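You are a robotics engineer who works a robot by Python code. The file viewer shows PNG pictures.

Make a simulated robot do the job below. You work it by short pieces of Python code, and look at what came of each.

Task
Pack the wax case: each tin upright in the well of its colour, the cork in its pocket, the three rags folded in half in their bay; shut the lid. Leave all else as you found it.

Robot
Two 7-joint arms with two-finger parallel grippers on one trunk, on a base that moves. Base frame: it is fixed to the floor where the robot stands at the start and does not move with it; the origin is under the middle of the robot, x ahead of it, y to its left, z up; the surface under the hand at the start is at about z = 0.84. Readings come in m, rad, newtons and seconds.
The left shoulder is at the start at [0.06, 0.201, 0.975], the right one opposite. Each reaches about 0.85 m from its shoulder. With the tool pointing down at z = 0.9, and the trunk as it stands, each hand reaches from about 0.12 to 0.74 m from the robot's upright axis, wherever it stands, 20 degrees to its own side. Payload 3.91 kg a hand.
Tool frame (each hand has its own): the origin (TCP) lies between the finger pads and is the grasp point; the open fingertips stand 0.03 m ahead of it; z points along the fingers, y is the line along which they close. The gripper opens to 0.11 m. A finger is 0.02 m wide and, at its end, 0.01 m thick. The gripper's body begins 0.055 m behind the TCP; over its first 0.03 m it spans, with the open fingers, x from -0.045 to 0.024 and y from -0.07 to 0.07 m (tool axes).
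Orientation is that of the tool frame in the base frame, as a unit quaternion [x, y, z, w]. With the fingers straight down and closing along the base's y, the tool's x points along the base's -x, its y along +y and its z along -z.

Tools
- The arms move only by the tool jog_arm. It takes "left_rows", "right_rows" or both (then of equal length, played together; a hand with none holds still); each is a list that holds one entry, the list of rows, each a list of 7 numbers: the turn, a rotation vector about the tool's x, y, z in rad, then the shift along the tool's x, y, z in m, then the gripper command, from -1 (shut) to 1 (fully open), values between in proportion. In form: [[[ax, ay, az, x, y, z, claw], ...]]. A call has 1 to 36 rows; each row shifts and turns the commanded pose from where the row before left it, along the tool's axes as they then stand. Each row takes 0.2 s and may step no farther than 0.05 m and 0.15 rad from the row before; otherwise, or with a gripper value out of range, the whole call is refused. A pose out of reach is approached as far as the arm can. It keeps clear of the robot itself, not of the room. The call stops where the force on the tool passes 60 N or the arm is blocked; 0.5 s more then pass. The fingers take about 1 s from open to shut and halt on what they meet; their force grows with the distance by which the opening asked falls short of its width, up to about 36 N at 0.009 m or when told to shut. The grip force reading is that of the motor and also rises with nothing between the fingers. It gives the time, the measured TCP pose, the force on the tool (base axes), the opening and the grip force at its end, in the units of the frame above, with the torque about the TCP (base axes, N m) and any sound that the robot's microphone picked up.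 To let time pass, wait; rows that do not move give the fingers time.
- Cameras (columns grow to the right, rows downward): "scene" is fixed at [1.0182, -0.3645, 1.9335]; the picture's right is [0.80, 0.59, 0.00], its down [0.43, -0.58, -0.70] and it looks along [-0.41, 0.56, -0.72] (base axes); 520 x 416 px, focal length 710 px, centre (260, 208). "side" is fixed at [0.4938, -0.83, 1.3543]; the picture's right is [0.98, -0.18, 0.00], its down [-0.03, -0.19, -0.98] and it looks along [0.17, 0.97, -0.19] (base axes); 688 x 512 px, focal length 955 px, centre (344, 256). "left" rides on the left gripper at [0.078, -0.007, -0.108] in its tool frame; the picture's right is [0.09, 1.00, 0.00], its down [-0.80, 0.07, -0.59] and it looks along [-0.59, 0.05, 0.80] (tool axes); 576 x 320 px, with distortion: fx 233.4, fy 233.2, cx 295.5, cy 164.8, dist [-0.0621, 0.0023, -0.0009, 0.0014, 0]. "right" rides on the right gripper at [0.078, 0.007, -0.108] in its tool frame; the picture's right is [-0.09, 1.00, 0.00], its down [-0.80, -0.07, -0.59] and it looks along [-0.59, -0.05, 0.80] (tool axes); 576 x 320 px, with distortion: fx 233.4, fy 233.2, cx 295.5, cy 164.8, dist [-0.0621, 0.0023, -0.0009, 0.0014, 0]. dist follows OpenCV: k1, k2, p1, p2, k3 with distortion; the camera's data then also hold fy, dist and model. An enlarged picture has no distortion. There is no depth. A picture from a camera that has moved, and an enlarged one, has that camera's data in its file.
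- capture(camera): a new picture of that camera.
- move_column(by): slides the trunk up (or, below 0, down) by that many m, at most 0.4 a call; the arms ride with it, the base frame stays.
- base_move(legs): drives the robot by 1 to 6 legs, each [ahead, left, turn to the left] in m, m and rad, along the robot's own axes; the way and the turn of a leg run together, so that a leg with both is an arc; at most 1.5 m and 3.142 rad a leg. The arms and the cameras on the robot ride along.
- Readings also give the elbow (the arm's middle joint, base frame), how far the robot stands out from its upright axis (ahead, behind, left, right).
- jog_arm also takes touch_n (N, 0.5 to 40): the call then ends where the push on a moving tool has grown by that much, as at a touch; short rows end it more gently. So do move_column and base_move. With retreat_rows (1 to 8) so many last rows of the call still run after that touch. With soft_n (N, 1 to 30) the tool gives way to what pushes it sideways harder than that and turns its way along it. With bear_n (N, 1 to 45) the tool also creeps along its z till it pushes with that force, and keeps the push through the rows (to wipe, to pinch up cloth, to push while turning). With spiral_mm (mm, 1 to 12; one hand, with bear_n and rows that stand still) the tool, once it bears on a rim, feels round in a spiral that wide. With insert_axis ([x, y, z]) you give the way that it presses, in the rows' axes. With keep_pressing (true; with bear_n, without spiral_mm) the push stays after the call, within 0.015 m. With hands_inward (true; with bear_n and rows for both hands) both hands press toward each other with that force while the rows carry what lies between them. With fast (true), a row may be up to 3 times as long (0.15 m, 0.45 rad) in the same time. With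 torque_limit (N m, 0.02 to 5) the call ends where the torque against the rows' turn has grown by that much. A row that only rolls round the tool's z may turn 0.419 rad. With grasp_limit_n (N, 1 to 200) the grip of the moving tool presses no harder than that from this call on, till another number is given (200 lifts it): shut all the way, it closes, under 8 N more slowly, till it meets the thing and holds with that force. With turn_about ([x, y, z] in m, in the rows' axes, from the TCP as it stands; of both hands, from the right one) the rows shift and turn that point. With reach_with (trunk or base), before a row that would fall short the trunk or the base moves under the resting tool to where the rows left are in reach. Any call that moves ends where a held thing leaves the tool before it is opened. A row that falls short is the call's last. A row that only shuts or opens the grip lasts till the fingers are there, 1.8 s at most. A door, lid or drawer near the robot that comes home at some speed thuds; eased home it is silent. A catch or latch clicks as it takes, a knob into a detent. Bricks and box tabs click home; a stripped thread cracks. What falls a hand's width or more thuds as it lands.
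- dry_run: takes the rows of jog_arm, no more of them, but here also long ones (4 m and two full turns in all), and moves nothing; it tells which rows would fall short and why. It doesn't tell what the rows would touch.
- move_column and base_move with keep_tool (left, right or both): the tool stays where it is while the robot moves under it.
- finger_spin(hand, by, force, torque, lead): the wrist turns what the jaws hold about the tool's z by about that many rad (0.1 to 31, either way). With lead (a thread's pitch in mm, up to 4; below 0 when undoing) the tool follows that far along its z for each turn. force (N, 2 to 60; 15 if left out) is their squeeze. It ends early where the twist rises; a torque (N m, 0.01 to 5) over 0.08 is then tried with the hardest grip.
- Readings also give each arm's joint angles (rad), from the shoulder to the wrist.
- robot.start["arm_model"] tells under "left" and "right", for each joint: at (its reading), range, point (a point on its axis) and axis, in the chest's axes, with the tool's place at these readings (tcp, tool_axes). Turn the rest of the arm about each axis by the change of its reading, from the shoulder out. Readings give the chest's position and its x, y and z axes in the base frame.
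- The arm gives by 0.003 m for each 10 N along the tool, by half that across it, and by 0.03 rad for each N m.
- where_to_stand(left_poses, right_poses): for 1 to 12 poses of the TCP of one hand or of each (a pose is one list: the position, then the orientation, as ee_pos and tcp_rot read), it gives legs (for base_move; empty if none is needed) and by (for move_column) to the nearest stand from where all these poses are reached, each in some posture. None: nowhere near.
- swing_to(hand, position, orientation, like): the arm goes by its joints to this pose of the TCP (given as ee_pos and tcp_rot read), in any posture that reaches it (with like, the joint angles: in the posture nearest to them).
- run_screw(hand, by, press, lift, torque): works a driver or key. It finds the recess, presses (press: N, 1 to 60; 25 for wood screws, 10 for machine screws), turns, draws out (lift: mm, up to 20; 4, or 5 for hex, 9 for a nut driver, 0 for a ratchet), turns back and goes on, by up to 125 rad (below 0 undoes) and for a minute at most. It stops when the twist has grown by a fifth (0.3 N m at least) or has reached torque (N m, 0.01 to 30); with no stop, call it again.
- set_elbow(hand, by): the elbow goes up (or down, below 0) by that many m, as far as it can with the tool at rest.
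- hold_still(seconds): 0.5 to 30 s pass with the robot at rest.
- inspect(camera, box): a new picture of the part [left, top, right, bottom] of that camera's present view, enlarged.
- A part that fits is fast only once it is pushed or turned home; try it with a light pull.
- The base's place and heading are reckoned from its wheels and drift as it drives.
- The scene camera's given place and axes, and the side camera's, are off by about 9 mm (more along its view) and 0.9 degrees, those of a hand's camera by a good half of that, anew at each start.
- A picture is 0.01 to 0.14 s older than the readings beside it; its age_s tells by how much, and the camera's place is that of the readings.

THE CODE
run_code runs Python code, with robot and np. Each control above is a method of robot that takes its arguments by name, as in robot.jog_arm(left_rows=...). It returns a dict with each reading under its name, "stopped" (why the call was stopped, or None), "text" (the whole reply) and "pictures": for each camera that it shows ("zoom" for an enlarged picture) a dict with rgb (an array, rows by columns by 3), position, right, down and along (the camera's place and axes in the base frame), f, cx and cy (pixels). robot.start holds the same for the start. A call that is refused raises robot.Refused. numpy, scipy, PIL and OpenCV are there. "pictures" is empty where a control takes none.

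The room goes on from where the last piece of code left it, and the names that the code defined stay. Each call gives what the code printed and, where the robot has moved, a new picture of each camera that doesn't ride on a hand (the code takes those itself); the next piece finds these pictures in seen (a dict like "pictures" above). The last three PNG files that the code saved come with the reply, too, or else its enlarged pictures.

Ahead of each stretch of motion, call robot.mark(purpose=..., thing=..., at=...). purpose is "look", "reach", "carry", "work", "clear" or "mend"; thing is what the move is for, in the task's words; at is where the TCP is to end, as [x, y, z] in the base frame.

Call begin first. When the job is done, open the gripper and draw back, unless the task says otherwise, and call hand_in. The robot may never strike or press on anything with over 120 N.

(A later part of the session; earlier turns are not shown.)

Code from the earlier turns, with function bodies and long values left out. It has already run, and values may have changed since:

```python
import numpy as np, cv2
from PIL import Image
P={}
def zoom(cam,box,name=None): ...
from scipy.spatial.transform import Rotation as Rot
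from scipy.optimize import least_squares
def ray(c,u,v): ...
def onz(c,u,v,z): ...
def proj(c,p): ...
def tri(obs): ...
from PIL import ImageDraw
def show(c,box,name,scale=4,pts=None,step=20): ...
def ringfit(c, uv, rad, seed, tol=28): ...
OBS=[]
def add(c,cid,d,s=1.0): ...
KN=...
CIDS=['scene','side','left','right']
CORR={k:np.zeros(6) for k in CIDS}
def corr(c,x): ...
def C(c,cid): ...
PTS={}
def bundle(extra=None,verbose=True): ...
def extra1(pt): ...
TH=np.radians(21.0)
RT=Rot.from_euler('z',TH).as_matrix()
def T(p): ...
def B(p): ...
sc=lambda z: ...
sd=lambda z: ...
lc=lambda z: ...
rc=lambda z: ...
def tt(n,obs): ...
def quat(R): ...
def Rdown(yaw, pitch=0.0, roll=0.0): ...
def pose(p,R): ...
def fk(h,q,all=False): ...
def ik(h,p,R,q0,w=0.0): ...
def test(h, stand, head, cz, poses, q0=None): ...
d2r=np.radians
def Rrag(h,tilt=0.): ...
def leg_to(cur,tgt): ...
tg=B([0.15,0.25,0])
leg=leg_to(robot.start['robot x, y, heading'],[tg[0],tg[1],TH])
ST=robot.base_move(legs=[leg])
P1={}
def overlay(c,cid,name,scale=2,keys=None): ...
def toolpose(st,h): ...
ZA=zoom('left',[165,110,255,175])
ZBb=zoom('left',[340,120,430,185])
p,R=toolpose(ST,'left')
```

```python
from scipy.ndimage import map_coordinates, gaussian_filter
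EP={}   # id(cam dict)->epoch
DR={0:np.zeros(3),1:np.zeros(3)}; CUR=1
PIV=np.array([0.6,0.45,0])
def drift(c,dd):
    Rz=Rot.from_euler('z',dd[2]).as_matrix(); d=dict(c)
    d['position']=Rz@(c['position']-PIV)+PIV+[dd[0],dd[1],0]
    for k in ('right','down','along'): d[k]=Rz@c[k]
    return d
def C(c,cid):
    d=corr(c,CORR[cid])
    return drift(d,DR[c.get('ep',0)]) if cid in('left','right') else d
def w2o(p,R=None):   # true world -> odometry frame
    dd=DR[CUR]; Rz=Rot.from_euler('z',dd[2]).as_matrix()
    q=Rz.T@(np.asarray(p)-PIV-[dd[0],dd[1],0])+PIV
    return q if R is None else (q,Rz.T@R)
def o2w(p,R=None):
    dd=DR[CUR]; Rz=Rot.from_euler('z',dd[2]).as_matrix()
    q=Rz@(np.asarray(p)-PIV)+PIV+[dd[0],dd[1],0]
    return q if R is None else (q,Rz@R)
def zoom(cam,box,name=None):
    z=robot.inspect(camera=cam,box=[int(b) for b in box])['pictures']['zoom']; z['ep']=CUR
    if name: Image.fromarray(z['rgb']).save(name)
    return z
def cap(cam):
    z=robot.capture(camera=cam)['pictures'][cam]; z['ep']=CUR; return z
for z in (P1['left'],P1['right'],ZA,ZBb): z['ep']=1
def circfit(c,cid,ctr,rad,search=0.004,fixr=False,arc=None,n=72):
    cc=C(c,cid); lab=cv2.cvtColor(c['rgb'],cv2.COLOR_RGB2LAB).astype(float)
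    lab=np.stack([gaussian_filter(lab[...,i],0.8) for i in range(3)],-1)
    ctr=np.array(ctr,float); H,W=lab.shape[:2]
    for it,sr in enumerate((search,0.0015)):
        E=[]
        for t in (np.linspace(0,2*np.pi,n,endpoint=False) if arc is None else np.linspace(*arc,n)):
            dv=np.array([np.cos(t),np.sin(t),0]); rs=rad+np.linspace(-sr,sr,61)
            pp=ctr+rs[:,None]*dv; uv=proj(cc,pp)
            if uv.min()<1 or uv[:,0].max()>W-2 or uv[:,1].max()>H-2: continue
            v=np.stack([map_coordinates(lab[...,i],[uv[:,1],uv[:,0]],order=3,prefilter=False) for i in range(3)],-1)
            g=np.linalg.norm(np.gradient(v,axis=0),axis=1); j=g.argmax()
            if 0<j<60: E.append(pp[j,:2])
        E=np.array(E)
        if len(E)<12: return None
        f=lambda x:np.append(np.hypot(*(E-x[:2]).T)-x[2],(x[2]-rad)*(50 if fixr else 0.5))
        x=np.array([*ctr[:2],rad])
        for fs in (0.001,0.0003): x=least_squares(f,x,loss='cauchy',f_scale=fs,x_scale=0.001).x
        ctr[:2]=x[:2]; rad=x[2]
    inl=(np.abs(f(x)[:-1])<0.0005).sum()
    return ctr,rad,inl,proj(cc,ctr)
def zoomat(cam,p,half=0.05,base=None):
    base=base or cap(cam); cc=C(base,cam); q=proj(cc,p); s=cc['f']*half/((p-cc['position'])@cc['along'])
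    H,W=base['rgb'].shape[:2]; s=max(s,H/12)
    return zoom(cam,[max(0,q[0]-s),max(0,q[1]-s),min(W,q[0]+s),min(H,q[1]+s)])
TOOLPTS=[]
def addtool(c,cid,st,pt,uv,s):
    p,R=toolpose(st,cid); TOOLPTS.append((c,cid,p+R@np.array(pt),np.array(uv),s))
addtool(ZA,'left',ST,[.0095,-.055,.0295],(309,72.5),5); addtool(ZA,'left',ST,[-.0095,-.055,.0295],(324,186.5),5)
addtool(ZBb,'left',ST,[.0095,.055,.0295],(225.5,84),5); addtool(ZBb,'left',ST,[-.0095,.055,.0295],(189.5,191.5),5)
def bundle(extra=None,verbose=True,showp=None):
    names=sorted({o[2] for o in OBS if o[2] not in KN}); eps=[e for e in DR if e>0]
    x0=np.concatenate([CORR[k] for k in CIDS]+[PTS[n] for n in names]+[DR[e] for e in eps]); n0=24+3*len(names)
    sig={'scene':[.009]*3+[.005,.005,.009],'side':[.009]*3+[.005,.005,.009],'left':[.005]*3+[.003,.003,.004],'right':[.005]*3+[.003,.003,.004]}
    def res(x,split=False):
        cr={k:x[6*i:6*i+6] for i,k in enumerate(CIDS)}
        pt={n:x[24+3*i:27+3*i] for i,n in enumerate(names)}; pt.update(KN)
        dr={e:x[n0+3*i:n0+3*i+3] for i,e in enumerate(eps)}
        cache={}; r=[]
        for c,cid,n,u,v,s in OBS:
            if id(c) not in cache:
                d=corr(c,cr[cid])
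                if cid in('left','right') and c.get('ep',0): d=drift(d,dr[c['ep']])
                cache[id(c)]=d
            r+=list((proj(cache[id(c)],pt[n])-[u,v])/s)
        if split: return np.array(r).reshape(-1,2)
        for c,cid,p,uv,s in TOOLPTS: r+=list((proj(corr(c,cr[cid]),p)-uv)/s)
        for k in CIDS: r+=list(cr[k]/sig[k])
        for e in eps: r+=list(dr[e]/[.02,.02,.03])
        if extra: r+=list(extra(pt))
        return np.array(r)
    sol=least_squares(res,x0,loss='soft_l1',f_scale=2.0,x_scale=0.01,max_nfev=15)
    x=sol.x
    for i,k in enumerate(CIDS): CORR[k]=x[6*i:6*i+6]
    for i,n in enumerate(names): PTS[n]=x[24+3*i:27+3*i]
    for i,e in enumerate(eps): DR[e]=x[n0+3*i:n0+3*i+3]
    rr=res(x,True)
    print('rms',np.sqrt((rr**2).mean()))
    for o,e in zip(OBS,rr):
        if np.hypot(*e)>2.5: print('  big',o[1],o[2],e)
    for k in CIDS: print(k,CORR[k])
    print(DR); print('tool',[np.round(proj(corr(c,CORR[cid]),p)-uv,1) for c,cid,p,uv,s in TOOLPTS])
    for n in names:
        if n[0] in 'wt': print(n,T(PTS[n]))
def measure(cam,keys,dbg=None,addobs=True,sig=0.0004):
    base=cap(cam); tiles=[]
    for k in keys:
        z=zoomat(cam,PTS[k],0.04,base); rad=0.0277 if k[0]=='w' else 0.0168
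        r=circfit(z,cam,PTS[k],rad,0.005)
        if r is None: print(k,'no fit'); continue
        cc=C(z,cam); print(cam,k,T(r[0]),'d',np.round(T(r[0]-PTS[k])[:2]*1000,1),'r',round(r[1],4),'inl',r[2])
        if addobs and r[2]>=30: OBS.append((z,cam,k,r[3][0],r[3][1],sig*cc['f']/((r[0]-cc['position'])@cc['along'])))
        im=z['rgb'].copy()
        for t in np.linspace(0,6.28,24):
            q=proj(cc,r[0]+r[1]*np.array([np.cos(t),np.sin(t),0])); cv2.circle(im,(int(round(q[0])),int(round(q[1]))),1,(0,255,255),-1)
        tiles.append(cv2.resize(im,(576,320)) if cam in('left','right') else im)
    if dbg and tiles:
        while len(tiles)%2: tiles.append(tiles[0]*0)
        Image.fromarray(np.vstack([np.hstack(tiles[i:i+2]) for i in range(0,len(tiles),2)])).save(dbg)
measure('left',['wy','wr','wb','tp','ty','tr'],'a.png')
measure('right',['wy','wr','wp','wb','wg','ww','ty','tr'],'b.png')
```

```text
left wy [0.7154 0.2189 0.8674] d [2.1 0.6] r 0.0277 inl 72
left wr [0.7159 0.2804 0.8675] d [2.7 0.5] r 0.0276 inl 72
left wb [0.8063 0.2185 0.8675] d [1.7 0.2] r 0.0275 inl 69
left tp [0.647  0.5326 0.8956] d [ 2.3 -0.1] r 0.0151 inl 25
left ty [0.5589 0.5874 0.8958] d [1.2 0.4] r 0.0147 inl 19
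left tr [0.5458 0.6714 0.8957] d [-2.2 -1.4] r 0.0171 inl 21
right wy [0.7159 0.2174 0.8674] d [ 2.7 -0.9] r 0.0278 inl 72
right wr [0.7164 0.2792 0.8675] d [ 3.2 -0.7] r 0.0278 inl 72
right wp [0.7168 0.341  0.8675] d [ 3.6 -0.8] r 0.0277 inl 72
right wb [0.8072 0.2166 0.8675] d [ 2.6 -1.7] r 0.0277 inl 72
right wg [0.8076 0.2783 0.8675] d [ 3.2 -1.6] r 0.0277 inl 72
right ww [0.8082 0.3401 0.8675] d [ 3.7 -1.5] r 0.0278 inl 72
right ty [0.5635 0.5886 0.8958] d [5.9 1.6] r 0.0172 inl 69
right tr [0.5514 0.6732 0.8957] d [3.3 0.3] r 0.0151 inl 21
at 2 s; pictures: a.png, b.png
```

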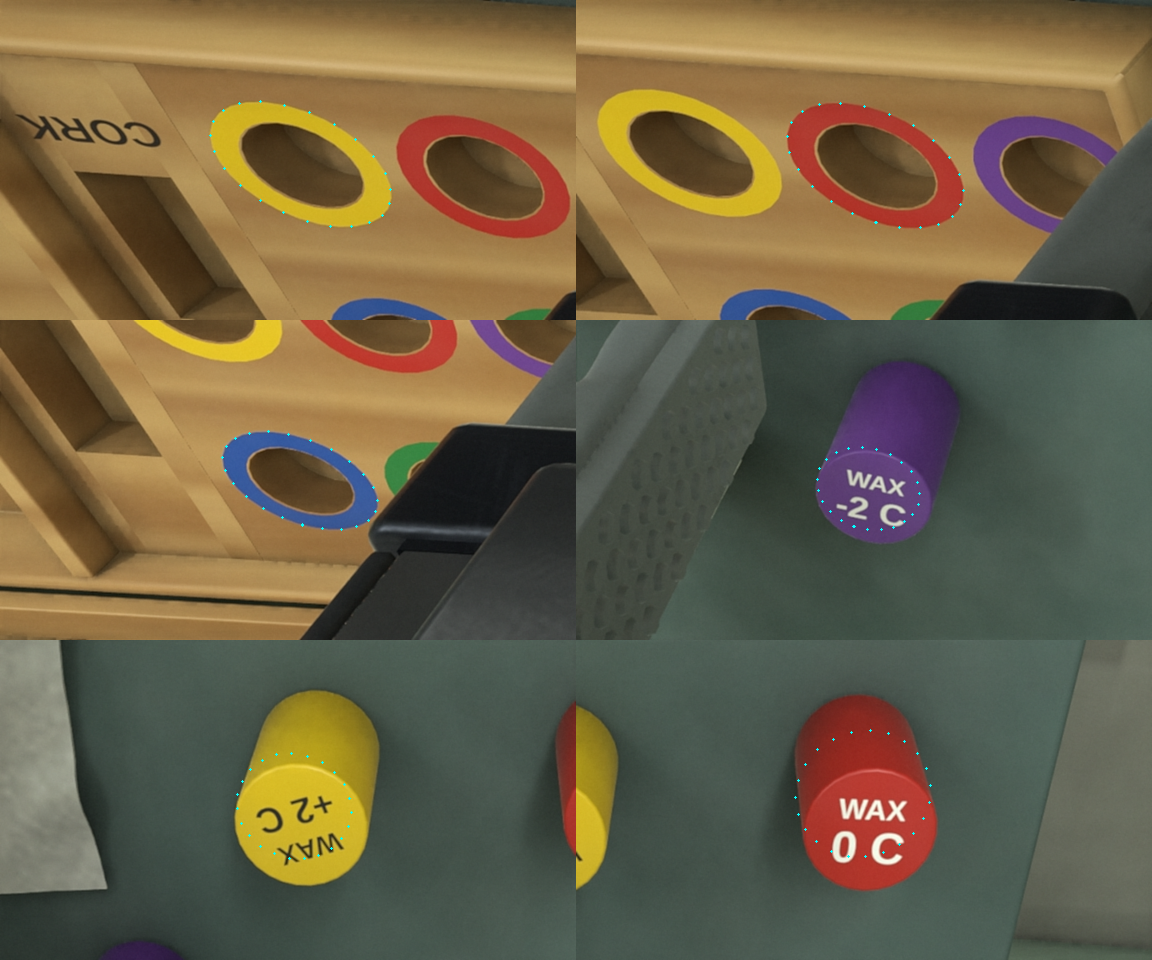

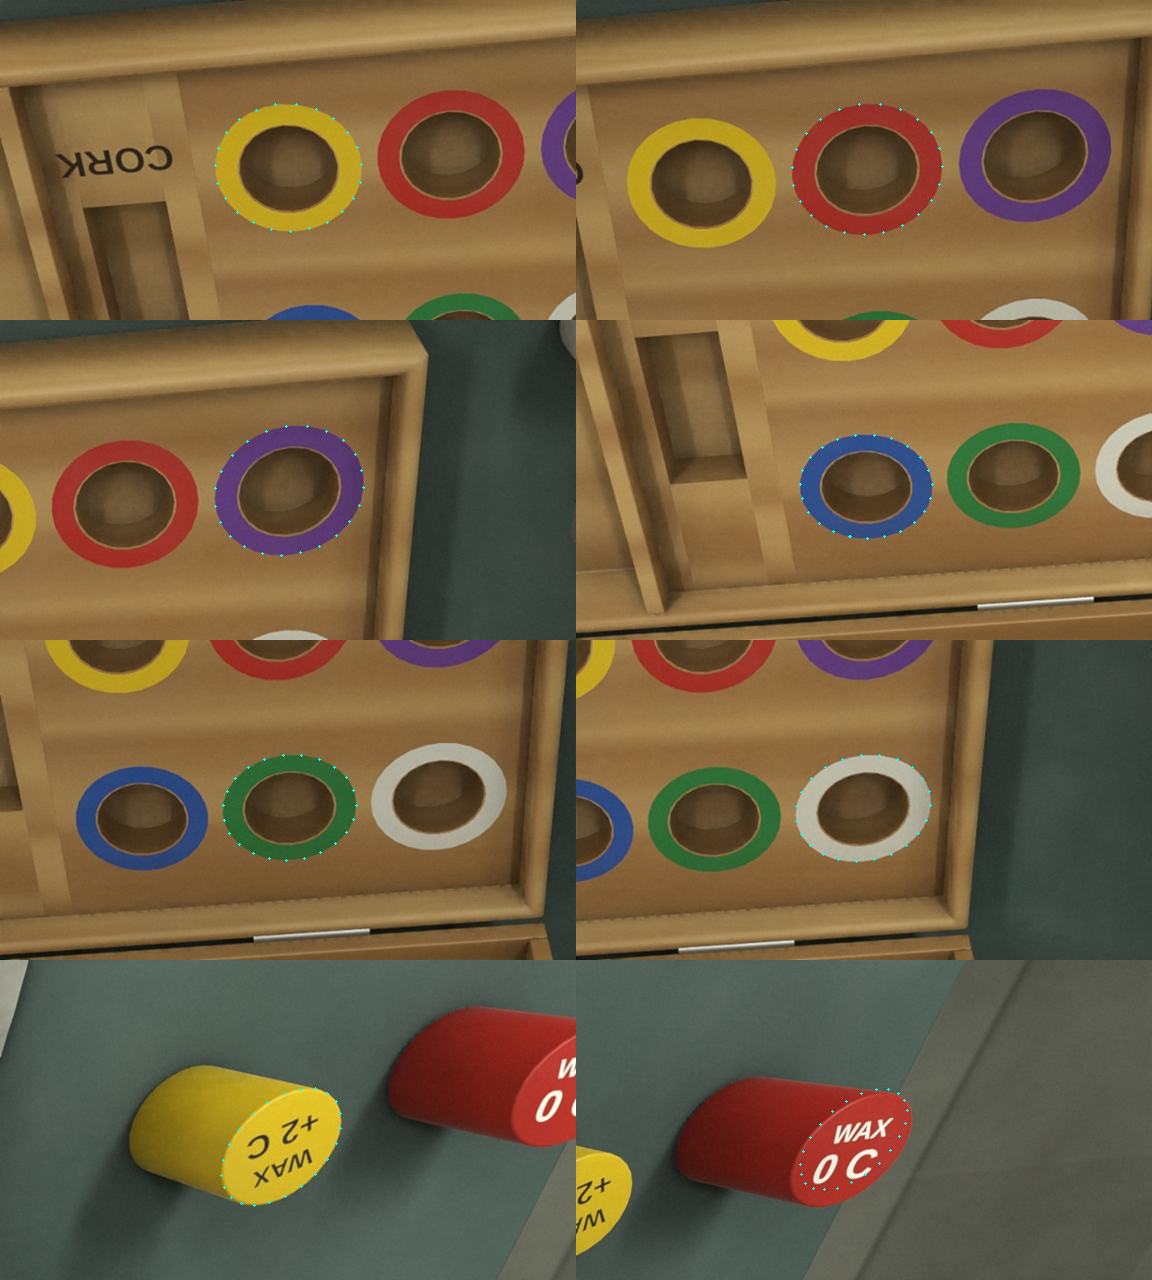

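```python
bundle(extra1)
measure('left',['tp','ty','tr'],'a.png')
measure('right',['tp','tr'],'b.png')
bundle(extra1)
```

```text
rms 0.4365327279573575
scene [-0.0094  0.0083 -0.0223 -0.0011  0.0027 -0.0017]
side [-0.0028 -0.003  -0.0054  0.001  -0.005   0.0114]
left [ 0.0002 -0.0002  0.001   0.0018 -0.003  -0.0084]
right [-0.0015 -0.0045  0.0064 -0.003  -0.0023  0.0088]
{0: array([0., 0., 0.]), 1: array([-0.0022, -0.0007,  0.0099])}
tool [array([ 1.1, -0.8]), array([ 1.5, -0.2]), array([-2., -1.]), array([-1.1, -1.4])]
tb [0.8509 0.6709 0.8947]
tg [0.857  0.5553 0.8947]
tp [0.644  0.5325 0.8946]
tr [0.5475 0.6723 0.8948]
tw [0.6642 0.4588 0.8947]
ty [0.557  0.587  0.8948]
wb [0.8039 0.2182 0.8666]
wg [0.8037 0.2797 0.8666]
wp [0.7124 0.3414 0.8667]
wr [0.7126 0.2797 0.8667]
ww [0.8037 0.3413 0.8666]
wy [0.7126 0.2181 0.8667]
left tp [0.644  0.5328 0.8946] d [-0.   0.4] r 0.0172 inl 67
left ty [0.5572 0.5876 0.8948] d [0.2 0.6] r 0.0172 inl 67
left tr [0.5479 0.6726 0.8948] d [0.4 0.3] r 0.0171 inl 67
right tp [0.6439 0.5323 0.8946] d [-0.1 -0.2] r 0.0172 inl 68
right tr [0.5475 0.6724 0.8948] d [0.  0.1] r 0.0172 inl 69
rms 0.4312081909514567
scene [-0.0094  0.0085 -0.0222 -0.0012  0.0027 -0.0019]
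side [-0.0028 -0.0029 -0.0057  0.0009 -0.0052  0.0111]
left [-0.0002 -0.0001  0.001   0.0017 -0.0031 -0.0084]
right [-0.0011 -0.005   0.0065 -0.0027 -0.002   0.0087]
{0: array([0., 0., 0.]), 1: array([-0.0021, -0.0007,  0.0104])}
tool [array([ 1.2, -0.6]), array([ 1.6, -0.1]), array([-2. , -0.8]), array([-1. , -1.2])]
tb [0.8512 0.6713 0.8945]
tg [0.8573 0.5556 0.8945]
tp [0.6442 0.5326 0.8944]
tr [0.5477 0.6726 0.8946]
tw [0.6644 0.459  0.8945]
ty [0.5573 0.5873 0.8946]
wb [0.8041 0.2182 0.8666]
wg [0.8039 0.2797 0.8666]
wp [0.7126 0.3414 0.8667]
wr [0.7127 0.2797 0.8667]
ww [0.8039 0.3413 0.8666]
wy [0.7128 0.2181 0.8667]
at 2 s; pictures: a.png, b.png
```

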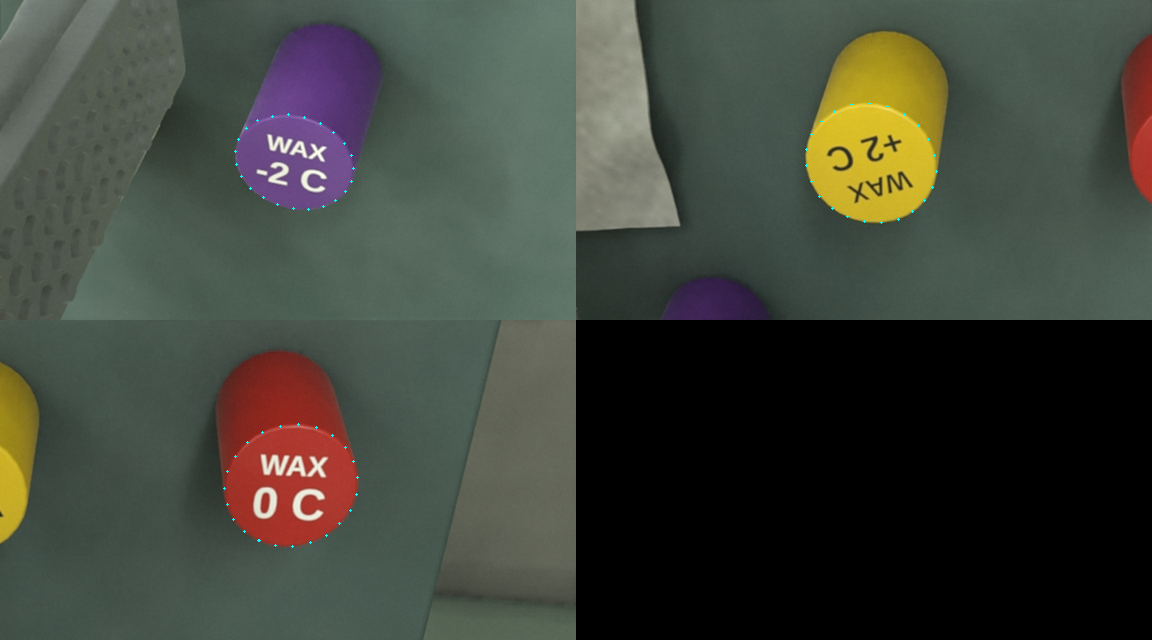

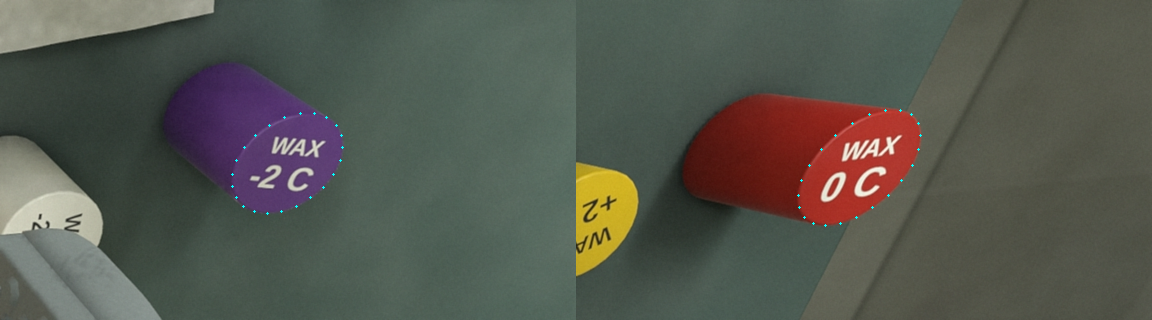

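```python
from scipy.interpolate import PchipInterpolator
from scipy.spatial.transform import Slerp
def cur(h):
    p,R=o2w(*toolpose(ST,h)); return T(p),RT.T@R
def claw(w): return float(np.clip(2*w/0.11-1,-1,1))
GR={'left':1.0,'right':1.0}
def dense(h,wps,blend=0.04,vmax=0.042,wmax=0.125):
    # wps: list of (p,R,claw or None); returns samples along a rounded path and a cost in rows
    p0,R0=cur(h); Ps=[p0]; Rs=[R0]; Gs=[GR[h]]
    for p,R,g in wps: Ps.append(np.array(p,float)); Rs.append(Rs[-1] if R is None else R); Gs.append(Gs[-1] if g is None else g)
    rv=[Rot.from_matrix(R@R0.T).as_rotvec() for R in Rs]
    X=np.array([np.concatenate([p,r,[g]]) for p,r,g in zip(Ps,rv,Gs)])
    out=[X[0]]
    for i in range(1,len(X)-1):
        a=X[i-1]-X[i]; b=X[i+1]-X[i]
        la=max(np.linalg.norm(a[:3]),1e-6); lb=max(np.linalg.norm(b[:3]),1e-6)
        bl=blend[i-1] if hasattr(blend,'__len__') else blend
        A=X[i]+a*min(.5 if i>1 else .8,bl/la); Bq=X[i]+b*min(.5 if i<len(X)-2 else .8,bl/lb)
        out+=list(np.linspace(out[-1],A,30)[1:])
        out+=[(1-t)**2*A+2*t*(1-t)*X[i]+t*t*Bq for t in np.linspace(0,1,30)[1:]]
    out+=list(np.linspace(out[-1],X[-1],30)[1:]); out=np.array(out)
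    dd=np.diff(out,axis=0); s=np.concatenate([[0],np.cumsum(np.maximum(np.linalg.norm(dd[:,:3],axis=1)/vmax,np.linalg.norm(dd[:,3:6],axis=1)/wmax)+1e-7)])
    return out,s,R0
def profile(n,ramp=3):
    w=np.array([min(1,(i+.6)/ramp,(n-i-.4)/ramp) for i in range(n)]); return np.cumsum(w)/w.sum(),w.sum()
def poses2rows(h,poses):
    p,R=cur(h); rows=[]
    for q,Rq,g in poses:
        rows.append([float(v) for v in list(Rot.from_matrix(R.T@Rq).as_rotvec())+list(R.T@(np.array(q)-p))+[np.clip(g,-1,1)]]); p,R=np.array(q),Rq
    return rows
def plan(paths,ramp=3,nmin=1,**kw):
    D={h:dense(h,w,**kw) for h,w in paths.items()}; smax=max(d[1][-1] for d in D.values()); n=nmin
    while profile(n,ramp)[1]<smax: n+=1
    f=profile(n,ramp)[0]; res={}
    for h,(out,s,R0) in D.items():
        Y=np.array([np.interp(f*s[-1],s,out[:,j]) for j in range(7)]).T
        res[h]=[(y[:3],Rot.from_rotvec(y[3:6]).as_matrix()@R0,y[6]) for y in Y]
    return res
def report(goal=None):
    for h in ('left','right'):
        if goal is not None and h not in goal: continue
        p,R=cur(h); s=f"{h} at {p} w {ST[h+'_width']} gf {ST[h+'_gripper_force']} F {T(ST[h+'_force']).round(1)}"
        if goal: s+=f" err mm {np.round((p-goal[h][-1][0])*1000,1)} rot {np.round(Rot.from_matrix(R@goal[h][-1][1].T).as_rotvec(),3)} q {np.round(ST[h+'_joint angles'],2)}"
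        print(s)
    print('t',ST['t'],'stopped',ST['stopped'],'chest z',ST['chest position'][2],[l for l in ST['text'].split('\n') if any(w in l.lower() for w in('sound','heard','short','click','thud','touch'))])
def run(pl,dry=False,**kw):
    global ST
    args={h+'_rows':[poses2rows(h,ps)] for h,ps in pl.items()}
    if dry: print(len(list(pl.values())[0]),'rows',robot.dry_run(**args)['text']); return
    ST=robot.jog_arm(**args,**kw)
    for h,ps in pl.items(): GR[h]=float(ps[-1][2])
    report(pl)
def go(paths,ramp=3,nmin=1,blend=0.04,vmax=0.042,wmax=0.125,tail=None,**kw):
    pl=plan(paths,ramp=ramp,nmin=nmin,blend=blend,vmax=vmax,wmax=wmax)
    if tail is not None:
        for h in pl: pl[h]+= [(pl[h][-1][0],pl[h][-1][1],g) for g in tail]
    run(pl,**kw); return pl
def mark(purpose,thing,p): robot.mark(purpose=purpose,thing=thing,at=[float(x) for x in w2o(B(p))])
PT=d2r(20)
def tin_tcp(top,R,depth=0.009): return np.array(top)-[0,0,depth]-0.02*R[:,2]
Rb=Rdown(d2r(5),PT); gb=tin_tcp(T(PTS['tb']),Rb)
paths={'left':[(gb+[-0.035,-0.003,0.06],Rb,claw(0.06))],'right':[([0.49,0.0,1.06],Rrag('right'),claw(0.06))]}
go(paths,dry=True)
mark('reach','blue tin',gb)
go(paths)
measure('left',['tb','tg'],'a.png')
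Image.fromarray(cap('left')['rgb']).resize((1152,640)).save('b.png')
```

```text
16 rows every row is in reach
left at [0.8083 0.6658 0.9666] w 0.0601 gf 0.0 F [-0.2 -0.  -0.2] err mm [-1.1 -1.9  2.3] rot [0.002 0.001 0.001] q [ 0.25  0.76 -0.    0.8  -0.28  1.14 -0.16]
right at [ 0.4887 -0.0004  1.0602] w 0.06 gf 0.0 F [-0.2 -0.  -0.1] err mm [-1.3 -0.4  0.2] rot [ 0.003 -0.001 -0.001] q [-0.63 -0.08 -0.4   1.79 -0.37  1.5  -1.3 ]
t 6.7 stopped None chest z 0.9743 []
left tb [0.8526 0.6715 0.8945] d [1.4 0.2] r 0.0171 inl 67
left tg [0.8584 0.5569 0.8945] d [1.2 1.3] r 0.0171 inl 70
at 7 s; pictures: scene, side, a.png, b.png
```

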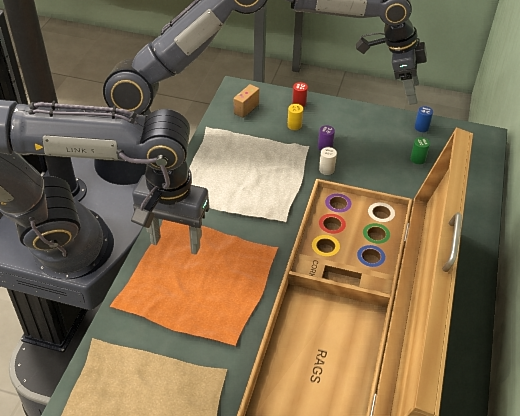

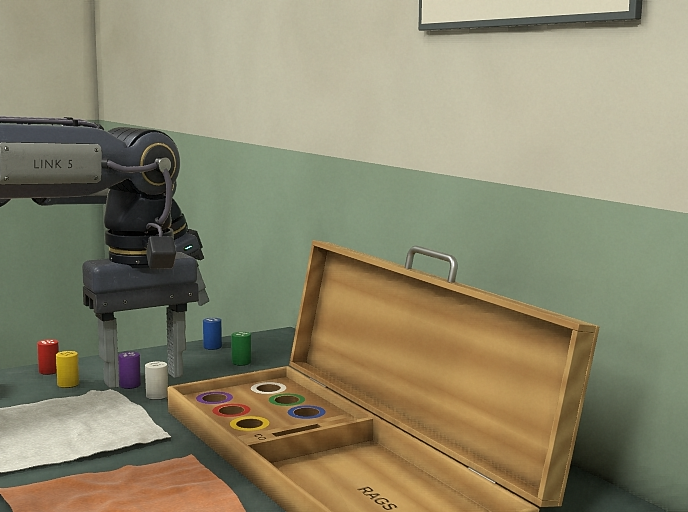

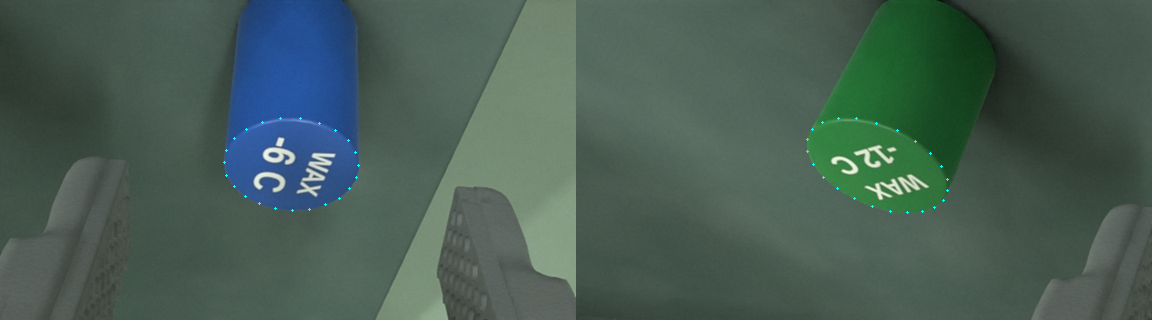

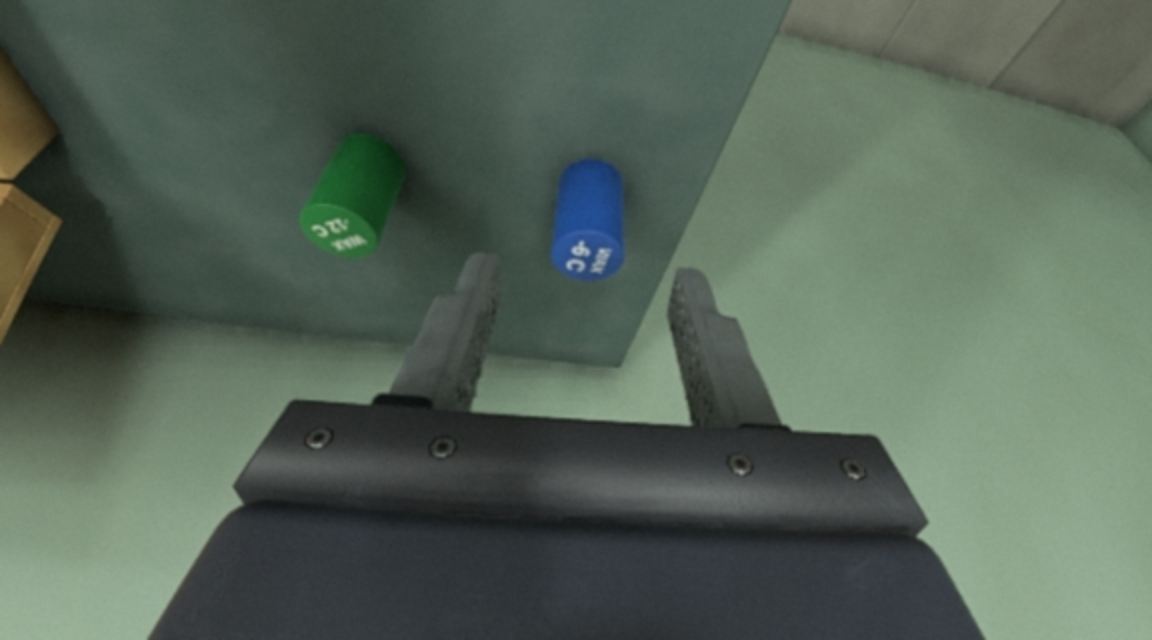

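```python
def camM(c):
    M=np.stack([c['right'],c['down'],c['along']],1); U,_,Vt=np.linalg.svd(M); return U@Vt
MOUNT={}
for h in ('left','right'):
    ms=[]
    for st,c in ((robot.start,P[h]),):
        p,R=toolpose(st,h); ms.append((R.T@(c['position']-p),R.T@camM(c)))
    MOUNT[h]=ms[0]; print(h,ms[0][0])
def camtool(c,h):
    R=camM(c)@MOUNT[h][1].T; return np.array(c['position'])-R@MOUNT[h][0],R
r=robot.capture(camera='left'); print(r.keys())
for h in ('left','right'):
    p,R=camtool(cap(h),h); p2,R2=toolpose(ST,h); print(h,(p-p2)*1000,Rot.from_matrix(R@R2.T).as_rotvec())
bundle(extra1)
```

```text
left [ 0.0777 -0.0068 -0.108 ]
right [ 0.0772  0.007  -0.1089]
dict_keys(['stopped', 'text', 'taken', 'pictures'])
left [ 0.0712 -0.0162  0.0458] [0.0015 0.0004 0.0016]
right [ 0.7741 -0.2702  0.0235] [-0.0011 -0.     -0.0019]
rms 0.43100243348406236
scene [-0.0098  0.0088 -0.023  -0.001   0.0023 -0.0054]
side [-0.0024 -0.0029 -0.0066  0.0018 -0.0051  0.0082]
left [-0.0016  0.0004  0.0007  0.0017 -0.0033 -0.0088]
right [-0.0019 -0.0047  0.0064 -0.0035 -0.0016  0.0083]
{0: array([0., 0., 0.]), 1: array([-0.0023,  0.    ,  0.0107])}
tool [array([ 1.8, -0.3]), array([ 2.1, -0.2]), array([-3.1, -0.5]), array([-2.1, -1.3])]
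tb [0.8526 0.6725 0.8943]
tg [0.8588 0.5573 0.8942]
tp [0.6449 0.5334 0.8942]
tr [0.548  0.6736 0.8943]
tw [0.6652 0.4597 0.8943]
ty [0.5577 0.5882 0.8943]
wb [0.8053 0.2183 0.8664]
wg [0.8051 0.28   0.8664]
wp [0.7135 0.3418 0.8664]
wr [0.7137 0.2799 0.8664]
ww [0.8051 0.3418 0.8664]
wy [0.7138 0.2182 0.8664]
at 7 s; pictures: none, as the robot has not moved
```

```python
gb=tin_tcp(T(PTS['tb']),Rb)
go({'left':[(gb+[-0.004,0,0.025],Rb,claw(0.052)),(gb,Rb,claw(0.05))]},ramp=2,vmax=0.025,tail=[-1],grasp_limit_n=20)
z=cap('left'); zz=zoomat('left',PTS['tb']-[0,0,0.02],0.05,z)
r=circfit(zz,'left',PTS['tb'],0.0171,0.003); print(T(r[0]),r[1:])
Image.fromarray(zz['rgb']).resize((1152,640)).save('a.png')
```

```text
left at [0.8457 0.6721 0.9041] w 0.0338 gf 17.4 F [-0.3  0.   0. ] err mm [-0.1  0.2 -0. ] rot [ 0.003 -0.001 -0.006] q [ 0.28  0.96  0.    0.63 -0.27  1.11 -0.19]
t 9.5 stopped None chest z 0.9743 []
[0.8514 0.6726 0.8943] (np.float64(0.016928148774611212), np.int64(56), array([287.4143, 211.1563]))
at 10 s; pictures: scene, side, a.png
```

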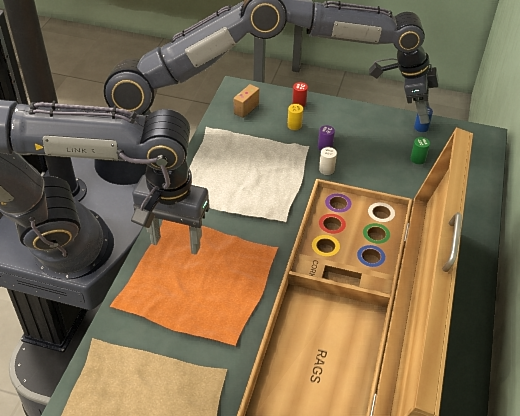

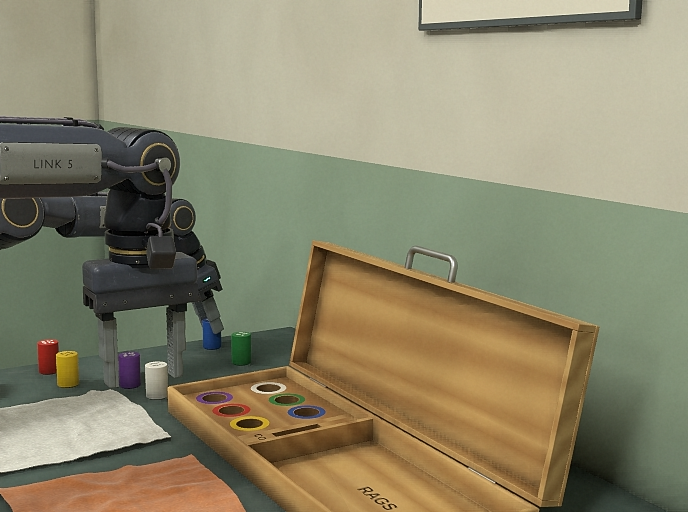

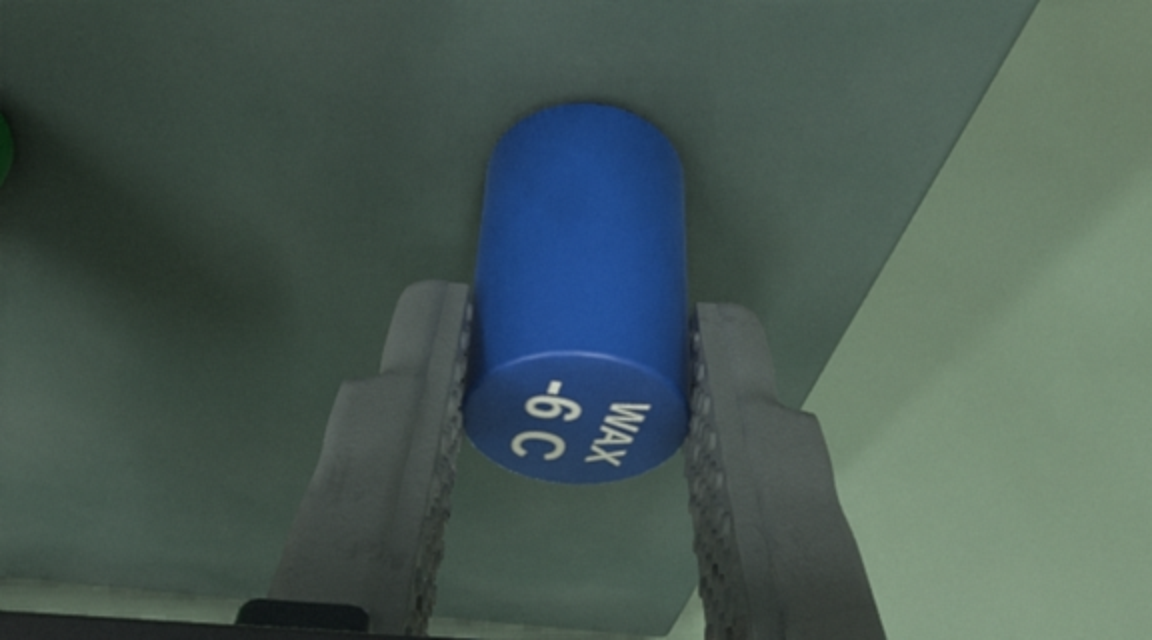

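```python
HT=0.052
def held(top):
    p,R=cur('left'); return R.T@(np.array(top)-p)
def tcp_for(top,R,off): return np.array(top)-R@off
OFF=held([0.852,0.6725,0.894]); print(OFF)
Rw=Rdown(d2r(-10),PT); w=T(PTS['wb']); hv=tcp_for(w+[0,0,HT+0.007],Rw,OFF)
mark('carry','blue tin',hv-[0,0,0.025])
p0,_=cur('left')
go({'left':[(p0+[-0.005,0,0.075],Rb,None),([0.785,0.47,0.985],Rdown(d2r(-3),PT),None),(hv+[0,0,0.04],Rw,None),(hv,Rw,None)]},blend=[0.045,0.1,0.035])
def checkwell(k,name='a.png'):
    z=cap('left'); zz=zoomat('left',PTS[k]+[0,0,0.02],0.055,z); cc=lc(zz)
    r=circfit(zz,'left',PTS[k],0.0277,0.003,fixr=True); p,R=cur('left'); top=p+R@OFF
    r2=circfit(zz,'left',B(top),0.0171,0.003)
    print('ring',T(r[0]),r[1:3],'d',np.round(T(r[0]-PTS[k])*1000,1)); print('top',T(r2[0]),r2[1:3],'d',np.round((T(r2[0])-top)*1000,1))
    im=Image.fromarray(zz['rgb']).resize((1152,640),Image.BICUBIC); d=ImageDraw.Draw(im)
    for ctr,rad,col in ((r[0],0.0277,(0,255,255)),(r[0],0.0187,(0,255,255)),(B(top),0.0171,(255,0,255)),(B(top)-[0,0,HT],0.0171,(255,0,255))):
        for t in np.linspace(0,6.28,36):
            q=(proj(cc,ctr+rad*np.array([np.cos(t),np.sin(t),0]))+.5)*2; d.ellipse([q[0]-1,q[1]-1,q[0]+1,q[1]+1],fill=col)
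    im.save(name); print('ring - tin mm',np.round((T(r[0])-top)[:2]*1000,1)); return r,r2,zz
r,r2,zz=checkwell('wb')
measure('left',['wy','wr','wg'],'b.png')
```

```text
[-0.0025 -0.0002  0.0117]
left at [0.8015 0.2199 0.9379] w 0.0338 gf 17.4 F [-0.3 -0.1 -0.7] err mm [2.3 0.3 2.4] rot [-0.006 -0.001  0.003] q [-0.46  1.02 -0.    0.89 -0.45  1.07  0.41]
t 13.9 stopped None chest z 0.9741 []
ring [0.8066 0.2168 0.8664] (np.float64(0.027697075296616705), np.int64(60)) d [ 1.3 -1.5  0. ]
top [0.8081 0.2187 0.9278] (np.float64(0.016579455869035805), np.int64(57)) d [0.4 0.1 0. ]
ring - tin mm [-1.  -1.8]
left wy [0.7154 0.2168 0.8664] d [ 1.5 -1.4] r 0.0277 inl 29
left wr [0.7153 0.2783 0.8664] d [ 1.6 -1.6] r 0.0276 inl 24
left wg [0.8065 0.2784 0.8664] d [ 1.4 -1.6] r 0.0276 inl 72
at 14 s; pictures: scene, side, a.png, b.png
```

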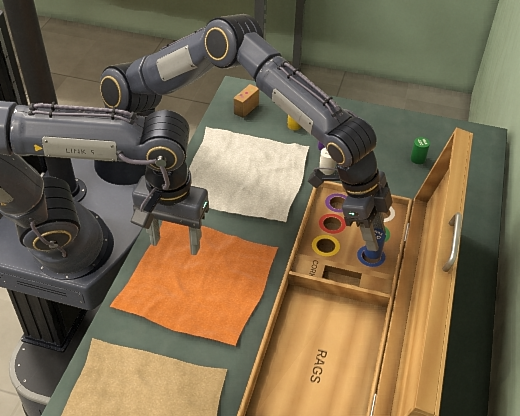

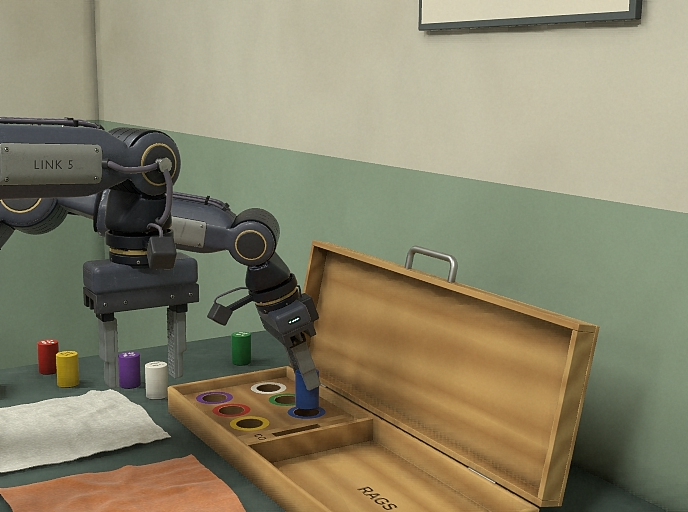

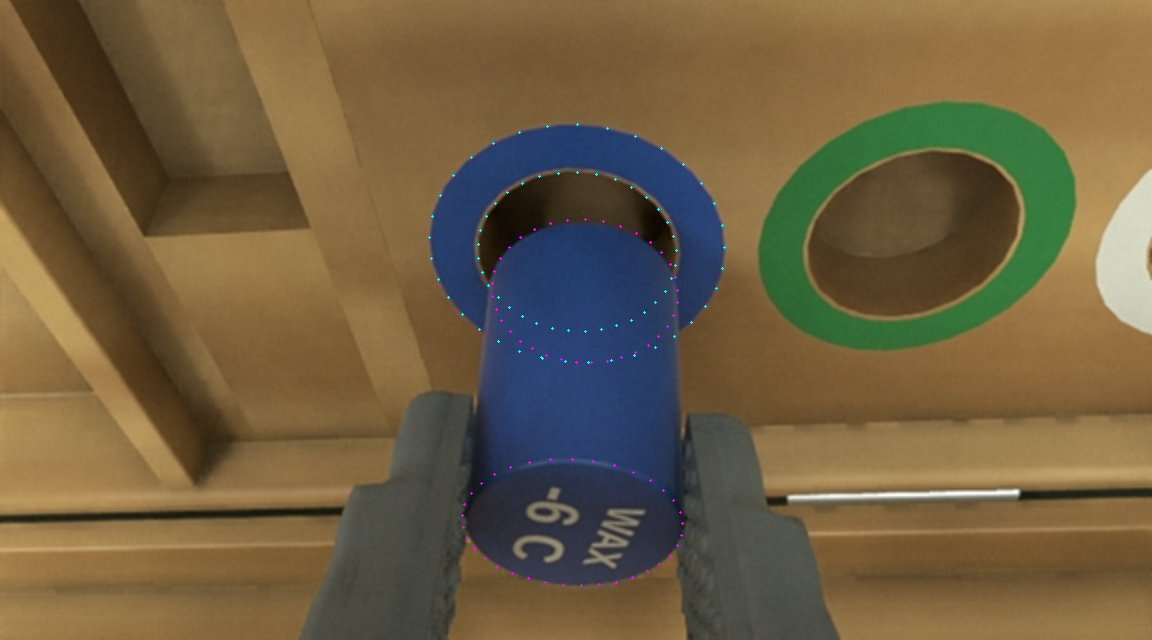

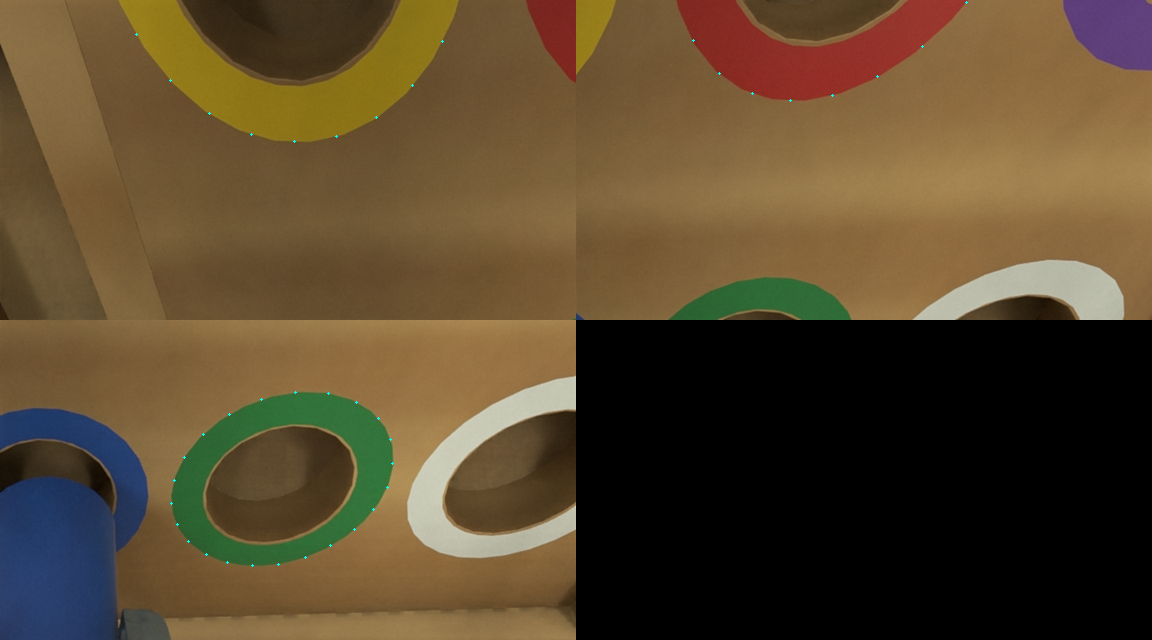

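```python
def insert(dxy,extra=0.003,floor=0.8484,tn=4):
    p,R=cur('left'); bot=(p+R@OFF)[2]-HT; q=p+[dxy[0],dxy[1],0]; gap=bot-0.8664
    z1=-max(0.0,gap-0.004); z2=-(bot-floor+extra)
    ps=[(q+[0,0,z1],R,-1)]+[(q+[0,0,z],R,-1) for z in np.linspace(z1,z2,6)[1:]]
    run({'left':ps},touch_n=tn)
    p,R=cur('left'); print('bottom z',(p+R@OFF)[2]-HT)
insert([-0.0014,-0.0018])
zz=zoomat('left',PTS['wb']+[0,0,0.02],0.055); Image.fromarray(zz['rgb']).resize((1152,640)).save('a.png')
```

```text
left at [0.8004 0.2177 0.9121] w 0.0338 gf 17.4 F [0.2 0.  0.4] err mm [ 0.3 -0.3  4.6] rot [ 0.002 -0.001 -0.002] q [-0.45  1.04 -0.01  0.94 -0.46  1.01  0.43]
t 15.8 stopped stopped in row 6 (left hand): the force on the tool changed by as much as was asked; the commanded pose now lies on the row's line, as far along as the tool got chest z 0.9741 []
bottom z 0.8500032034916682
at 16 s; pictures: scene, side, a.png
```

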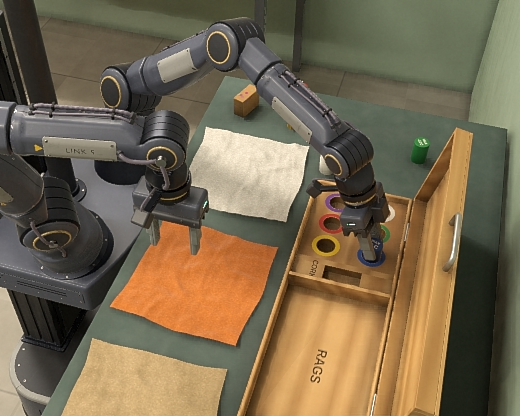

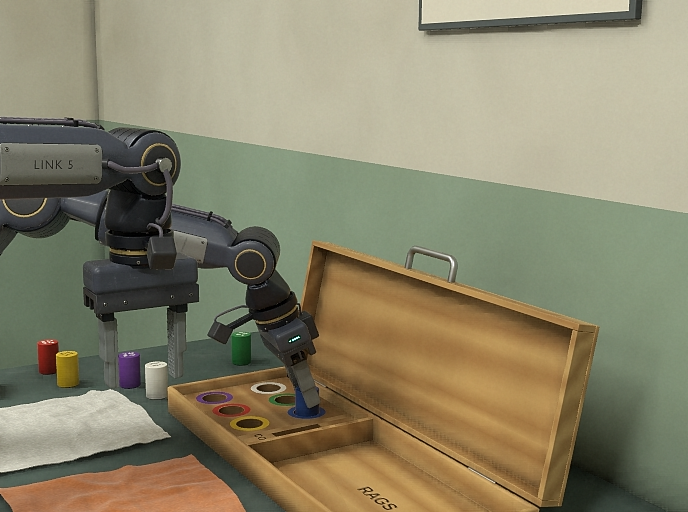

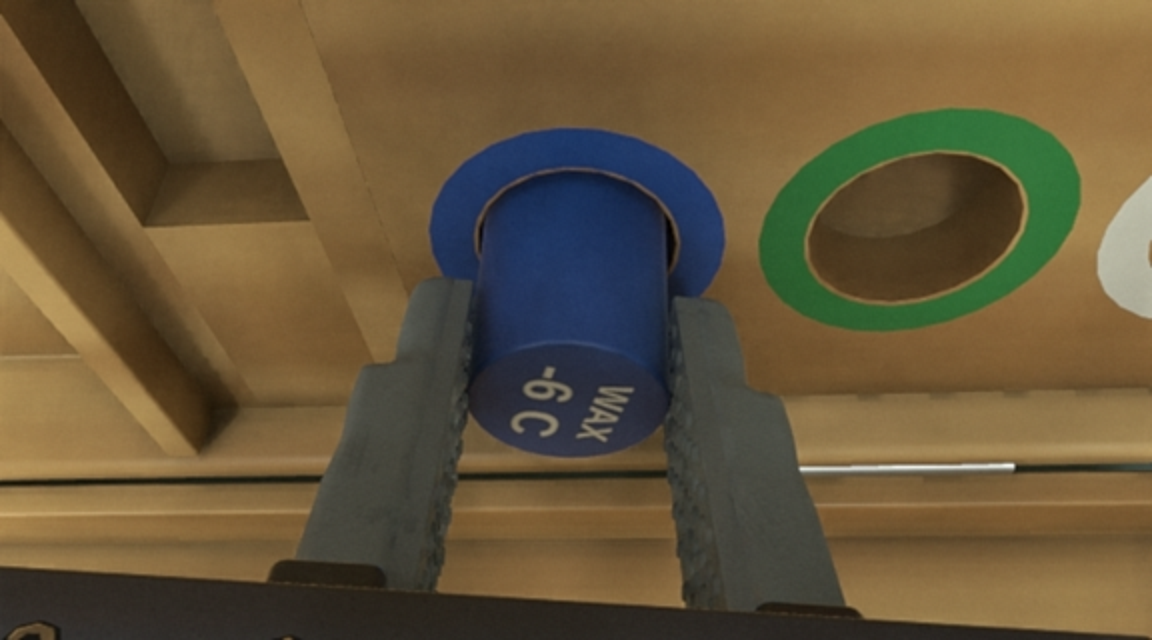

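```python
def release(w=0.046,up=0.045,thing=''):
    p,R=cur('left'); mark('clear',thing,p+[0,0,up])
    run({'left':[(p,R,claw(w))]})
def fetch(k,name,Rg,via,depth=0.009,w0=0.046,wo=0.056):
    top=T(PTS[k]).copy(); top[2]=0.894; g=tin_tcp(top,Rg,depth); p,R=cur('left')
    mark('reach',name+' tin',g)
    wps=[(p+[-0.004,0,0.058],R,claw(w0))]+[(np.array(v),None if len(via)==0 else Slerp([0,1],Rot.from_matrix([R,Rg]))(0.6).as_matrix(),claw(wo)) for v in via]+[(g+[-0.006,0,0.055],Rg,claw(wo)),(g,Rg,claw(wo))]
    go({'left':wps},blend=[0.028]+[0.08]*len(via)+[0.028],tail=[-1],grasp_limit_n=20)
    return top
def measure_held(top,name='c.png'):
    global OFF
    zz=zoomat('left',B(top)-[0,0,0.02],0.05); r=circfit(zz,'left',B(top),0.0171,0.003)
    print('held top',T(r[0]),r[1:3],'d',np.round((T(r[0])-top)*1000,1)); OFF=held(T(r[0])); print('OFF',OFF)
    Image.fromarray(zz['rgb']).save(name)
release(thing='blue tin')
top=fetch('tg','green',Rdown(0,PT),[[0.80,0.42,0.968]])
measure_held(top)
```

```text
left at [0.8001 0.2176 0.9122] w 0.0457 gf 0.0 F [-0.1  0.  -0.1] err mm [-0.3 -0.1  0.1] rot [0. 0. 0.] q [-0.45  1.04 -0.01  0.94 -0.46  1.01  0.43]
t 16.5 stopped None chest z 0.9741 []
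left at [0.851  0.5582 0.9041] w 0.0339 gf 18.3 F [-0.7  1.1  1.3] err mm [-0.9  0.9  0.3] rot [-0.002  0.002  0.007] q [ 0.09  0.91 -0.02  0.83 -0.32  1.02 -0.04]
t 21.9 stopped None chest z 0.9741 []
held top [0.8589 0.5582 0.894 ] (np.float64(0.016822876908137222), np.int64(48)) d [0.1 0.9 0. ]
OFF [-0.0039 -0.      0.0122]
at 22 s; pictures: scene, side, c.png
```

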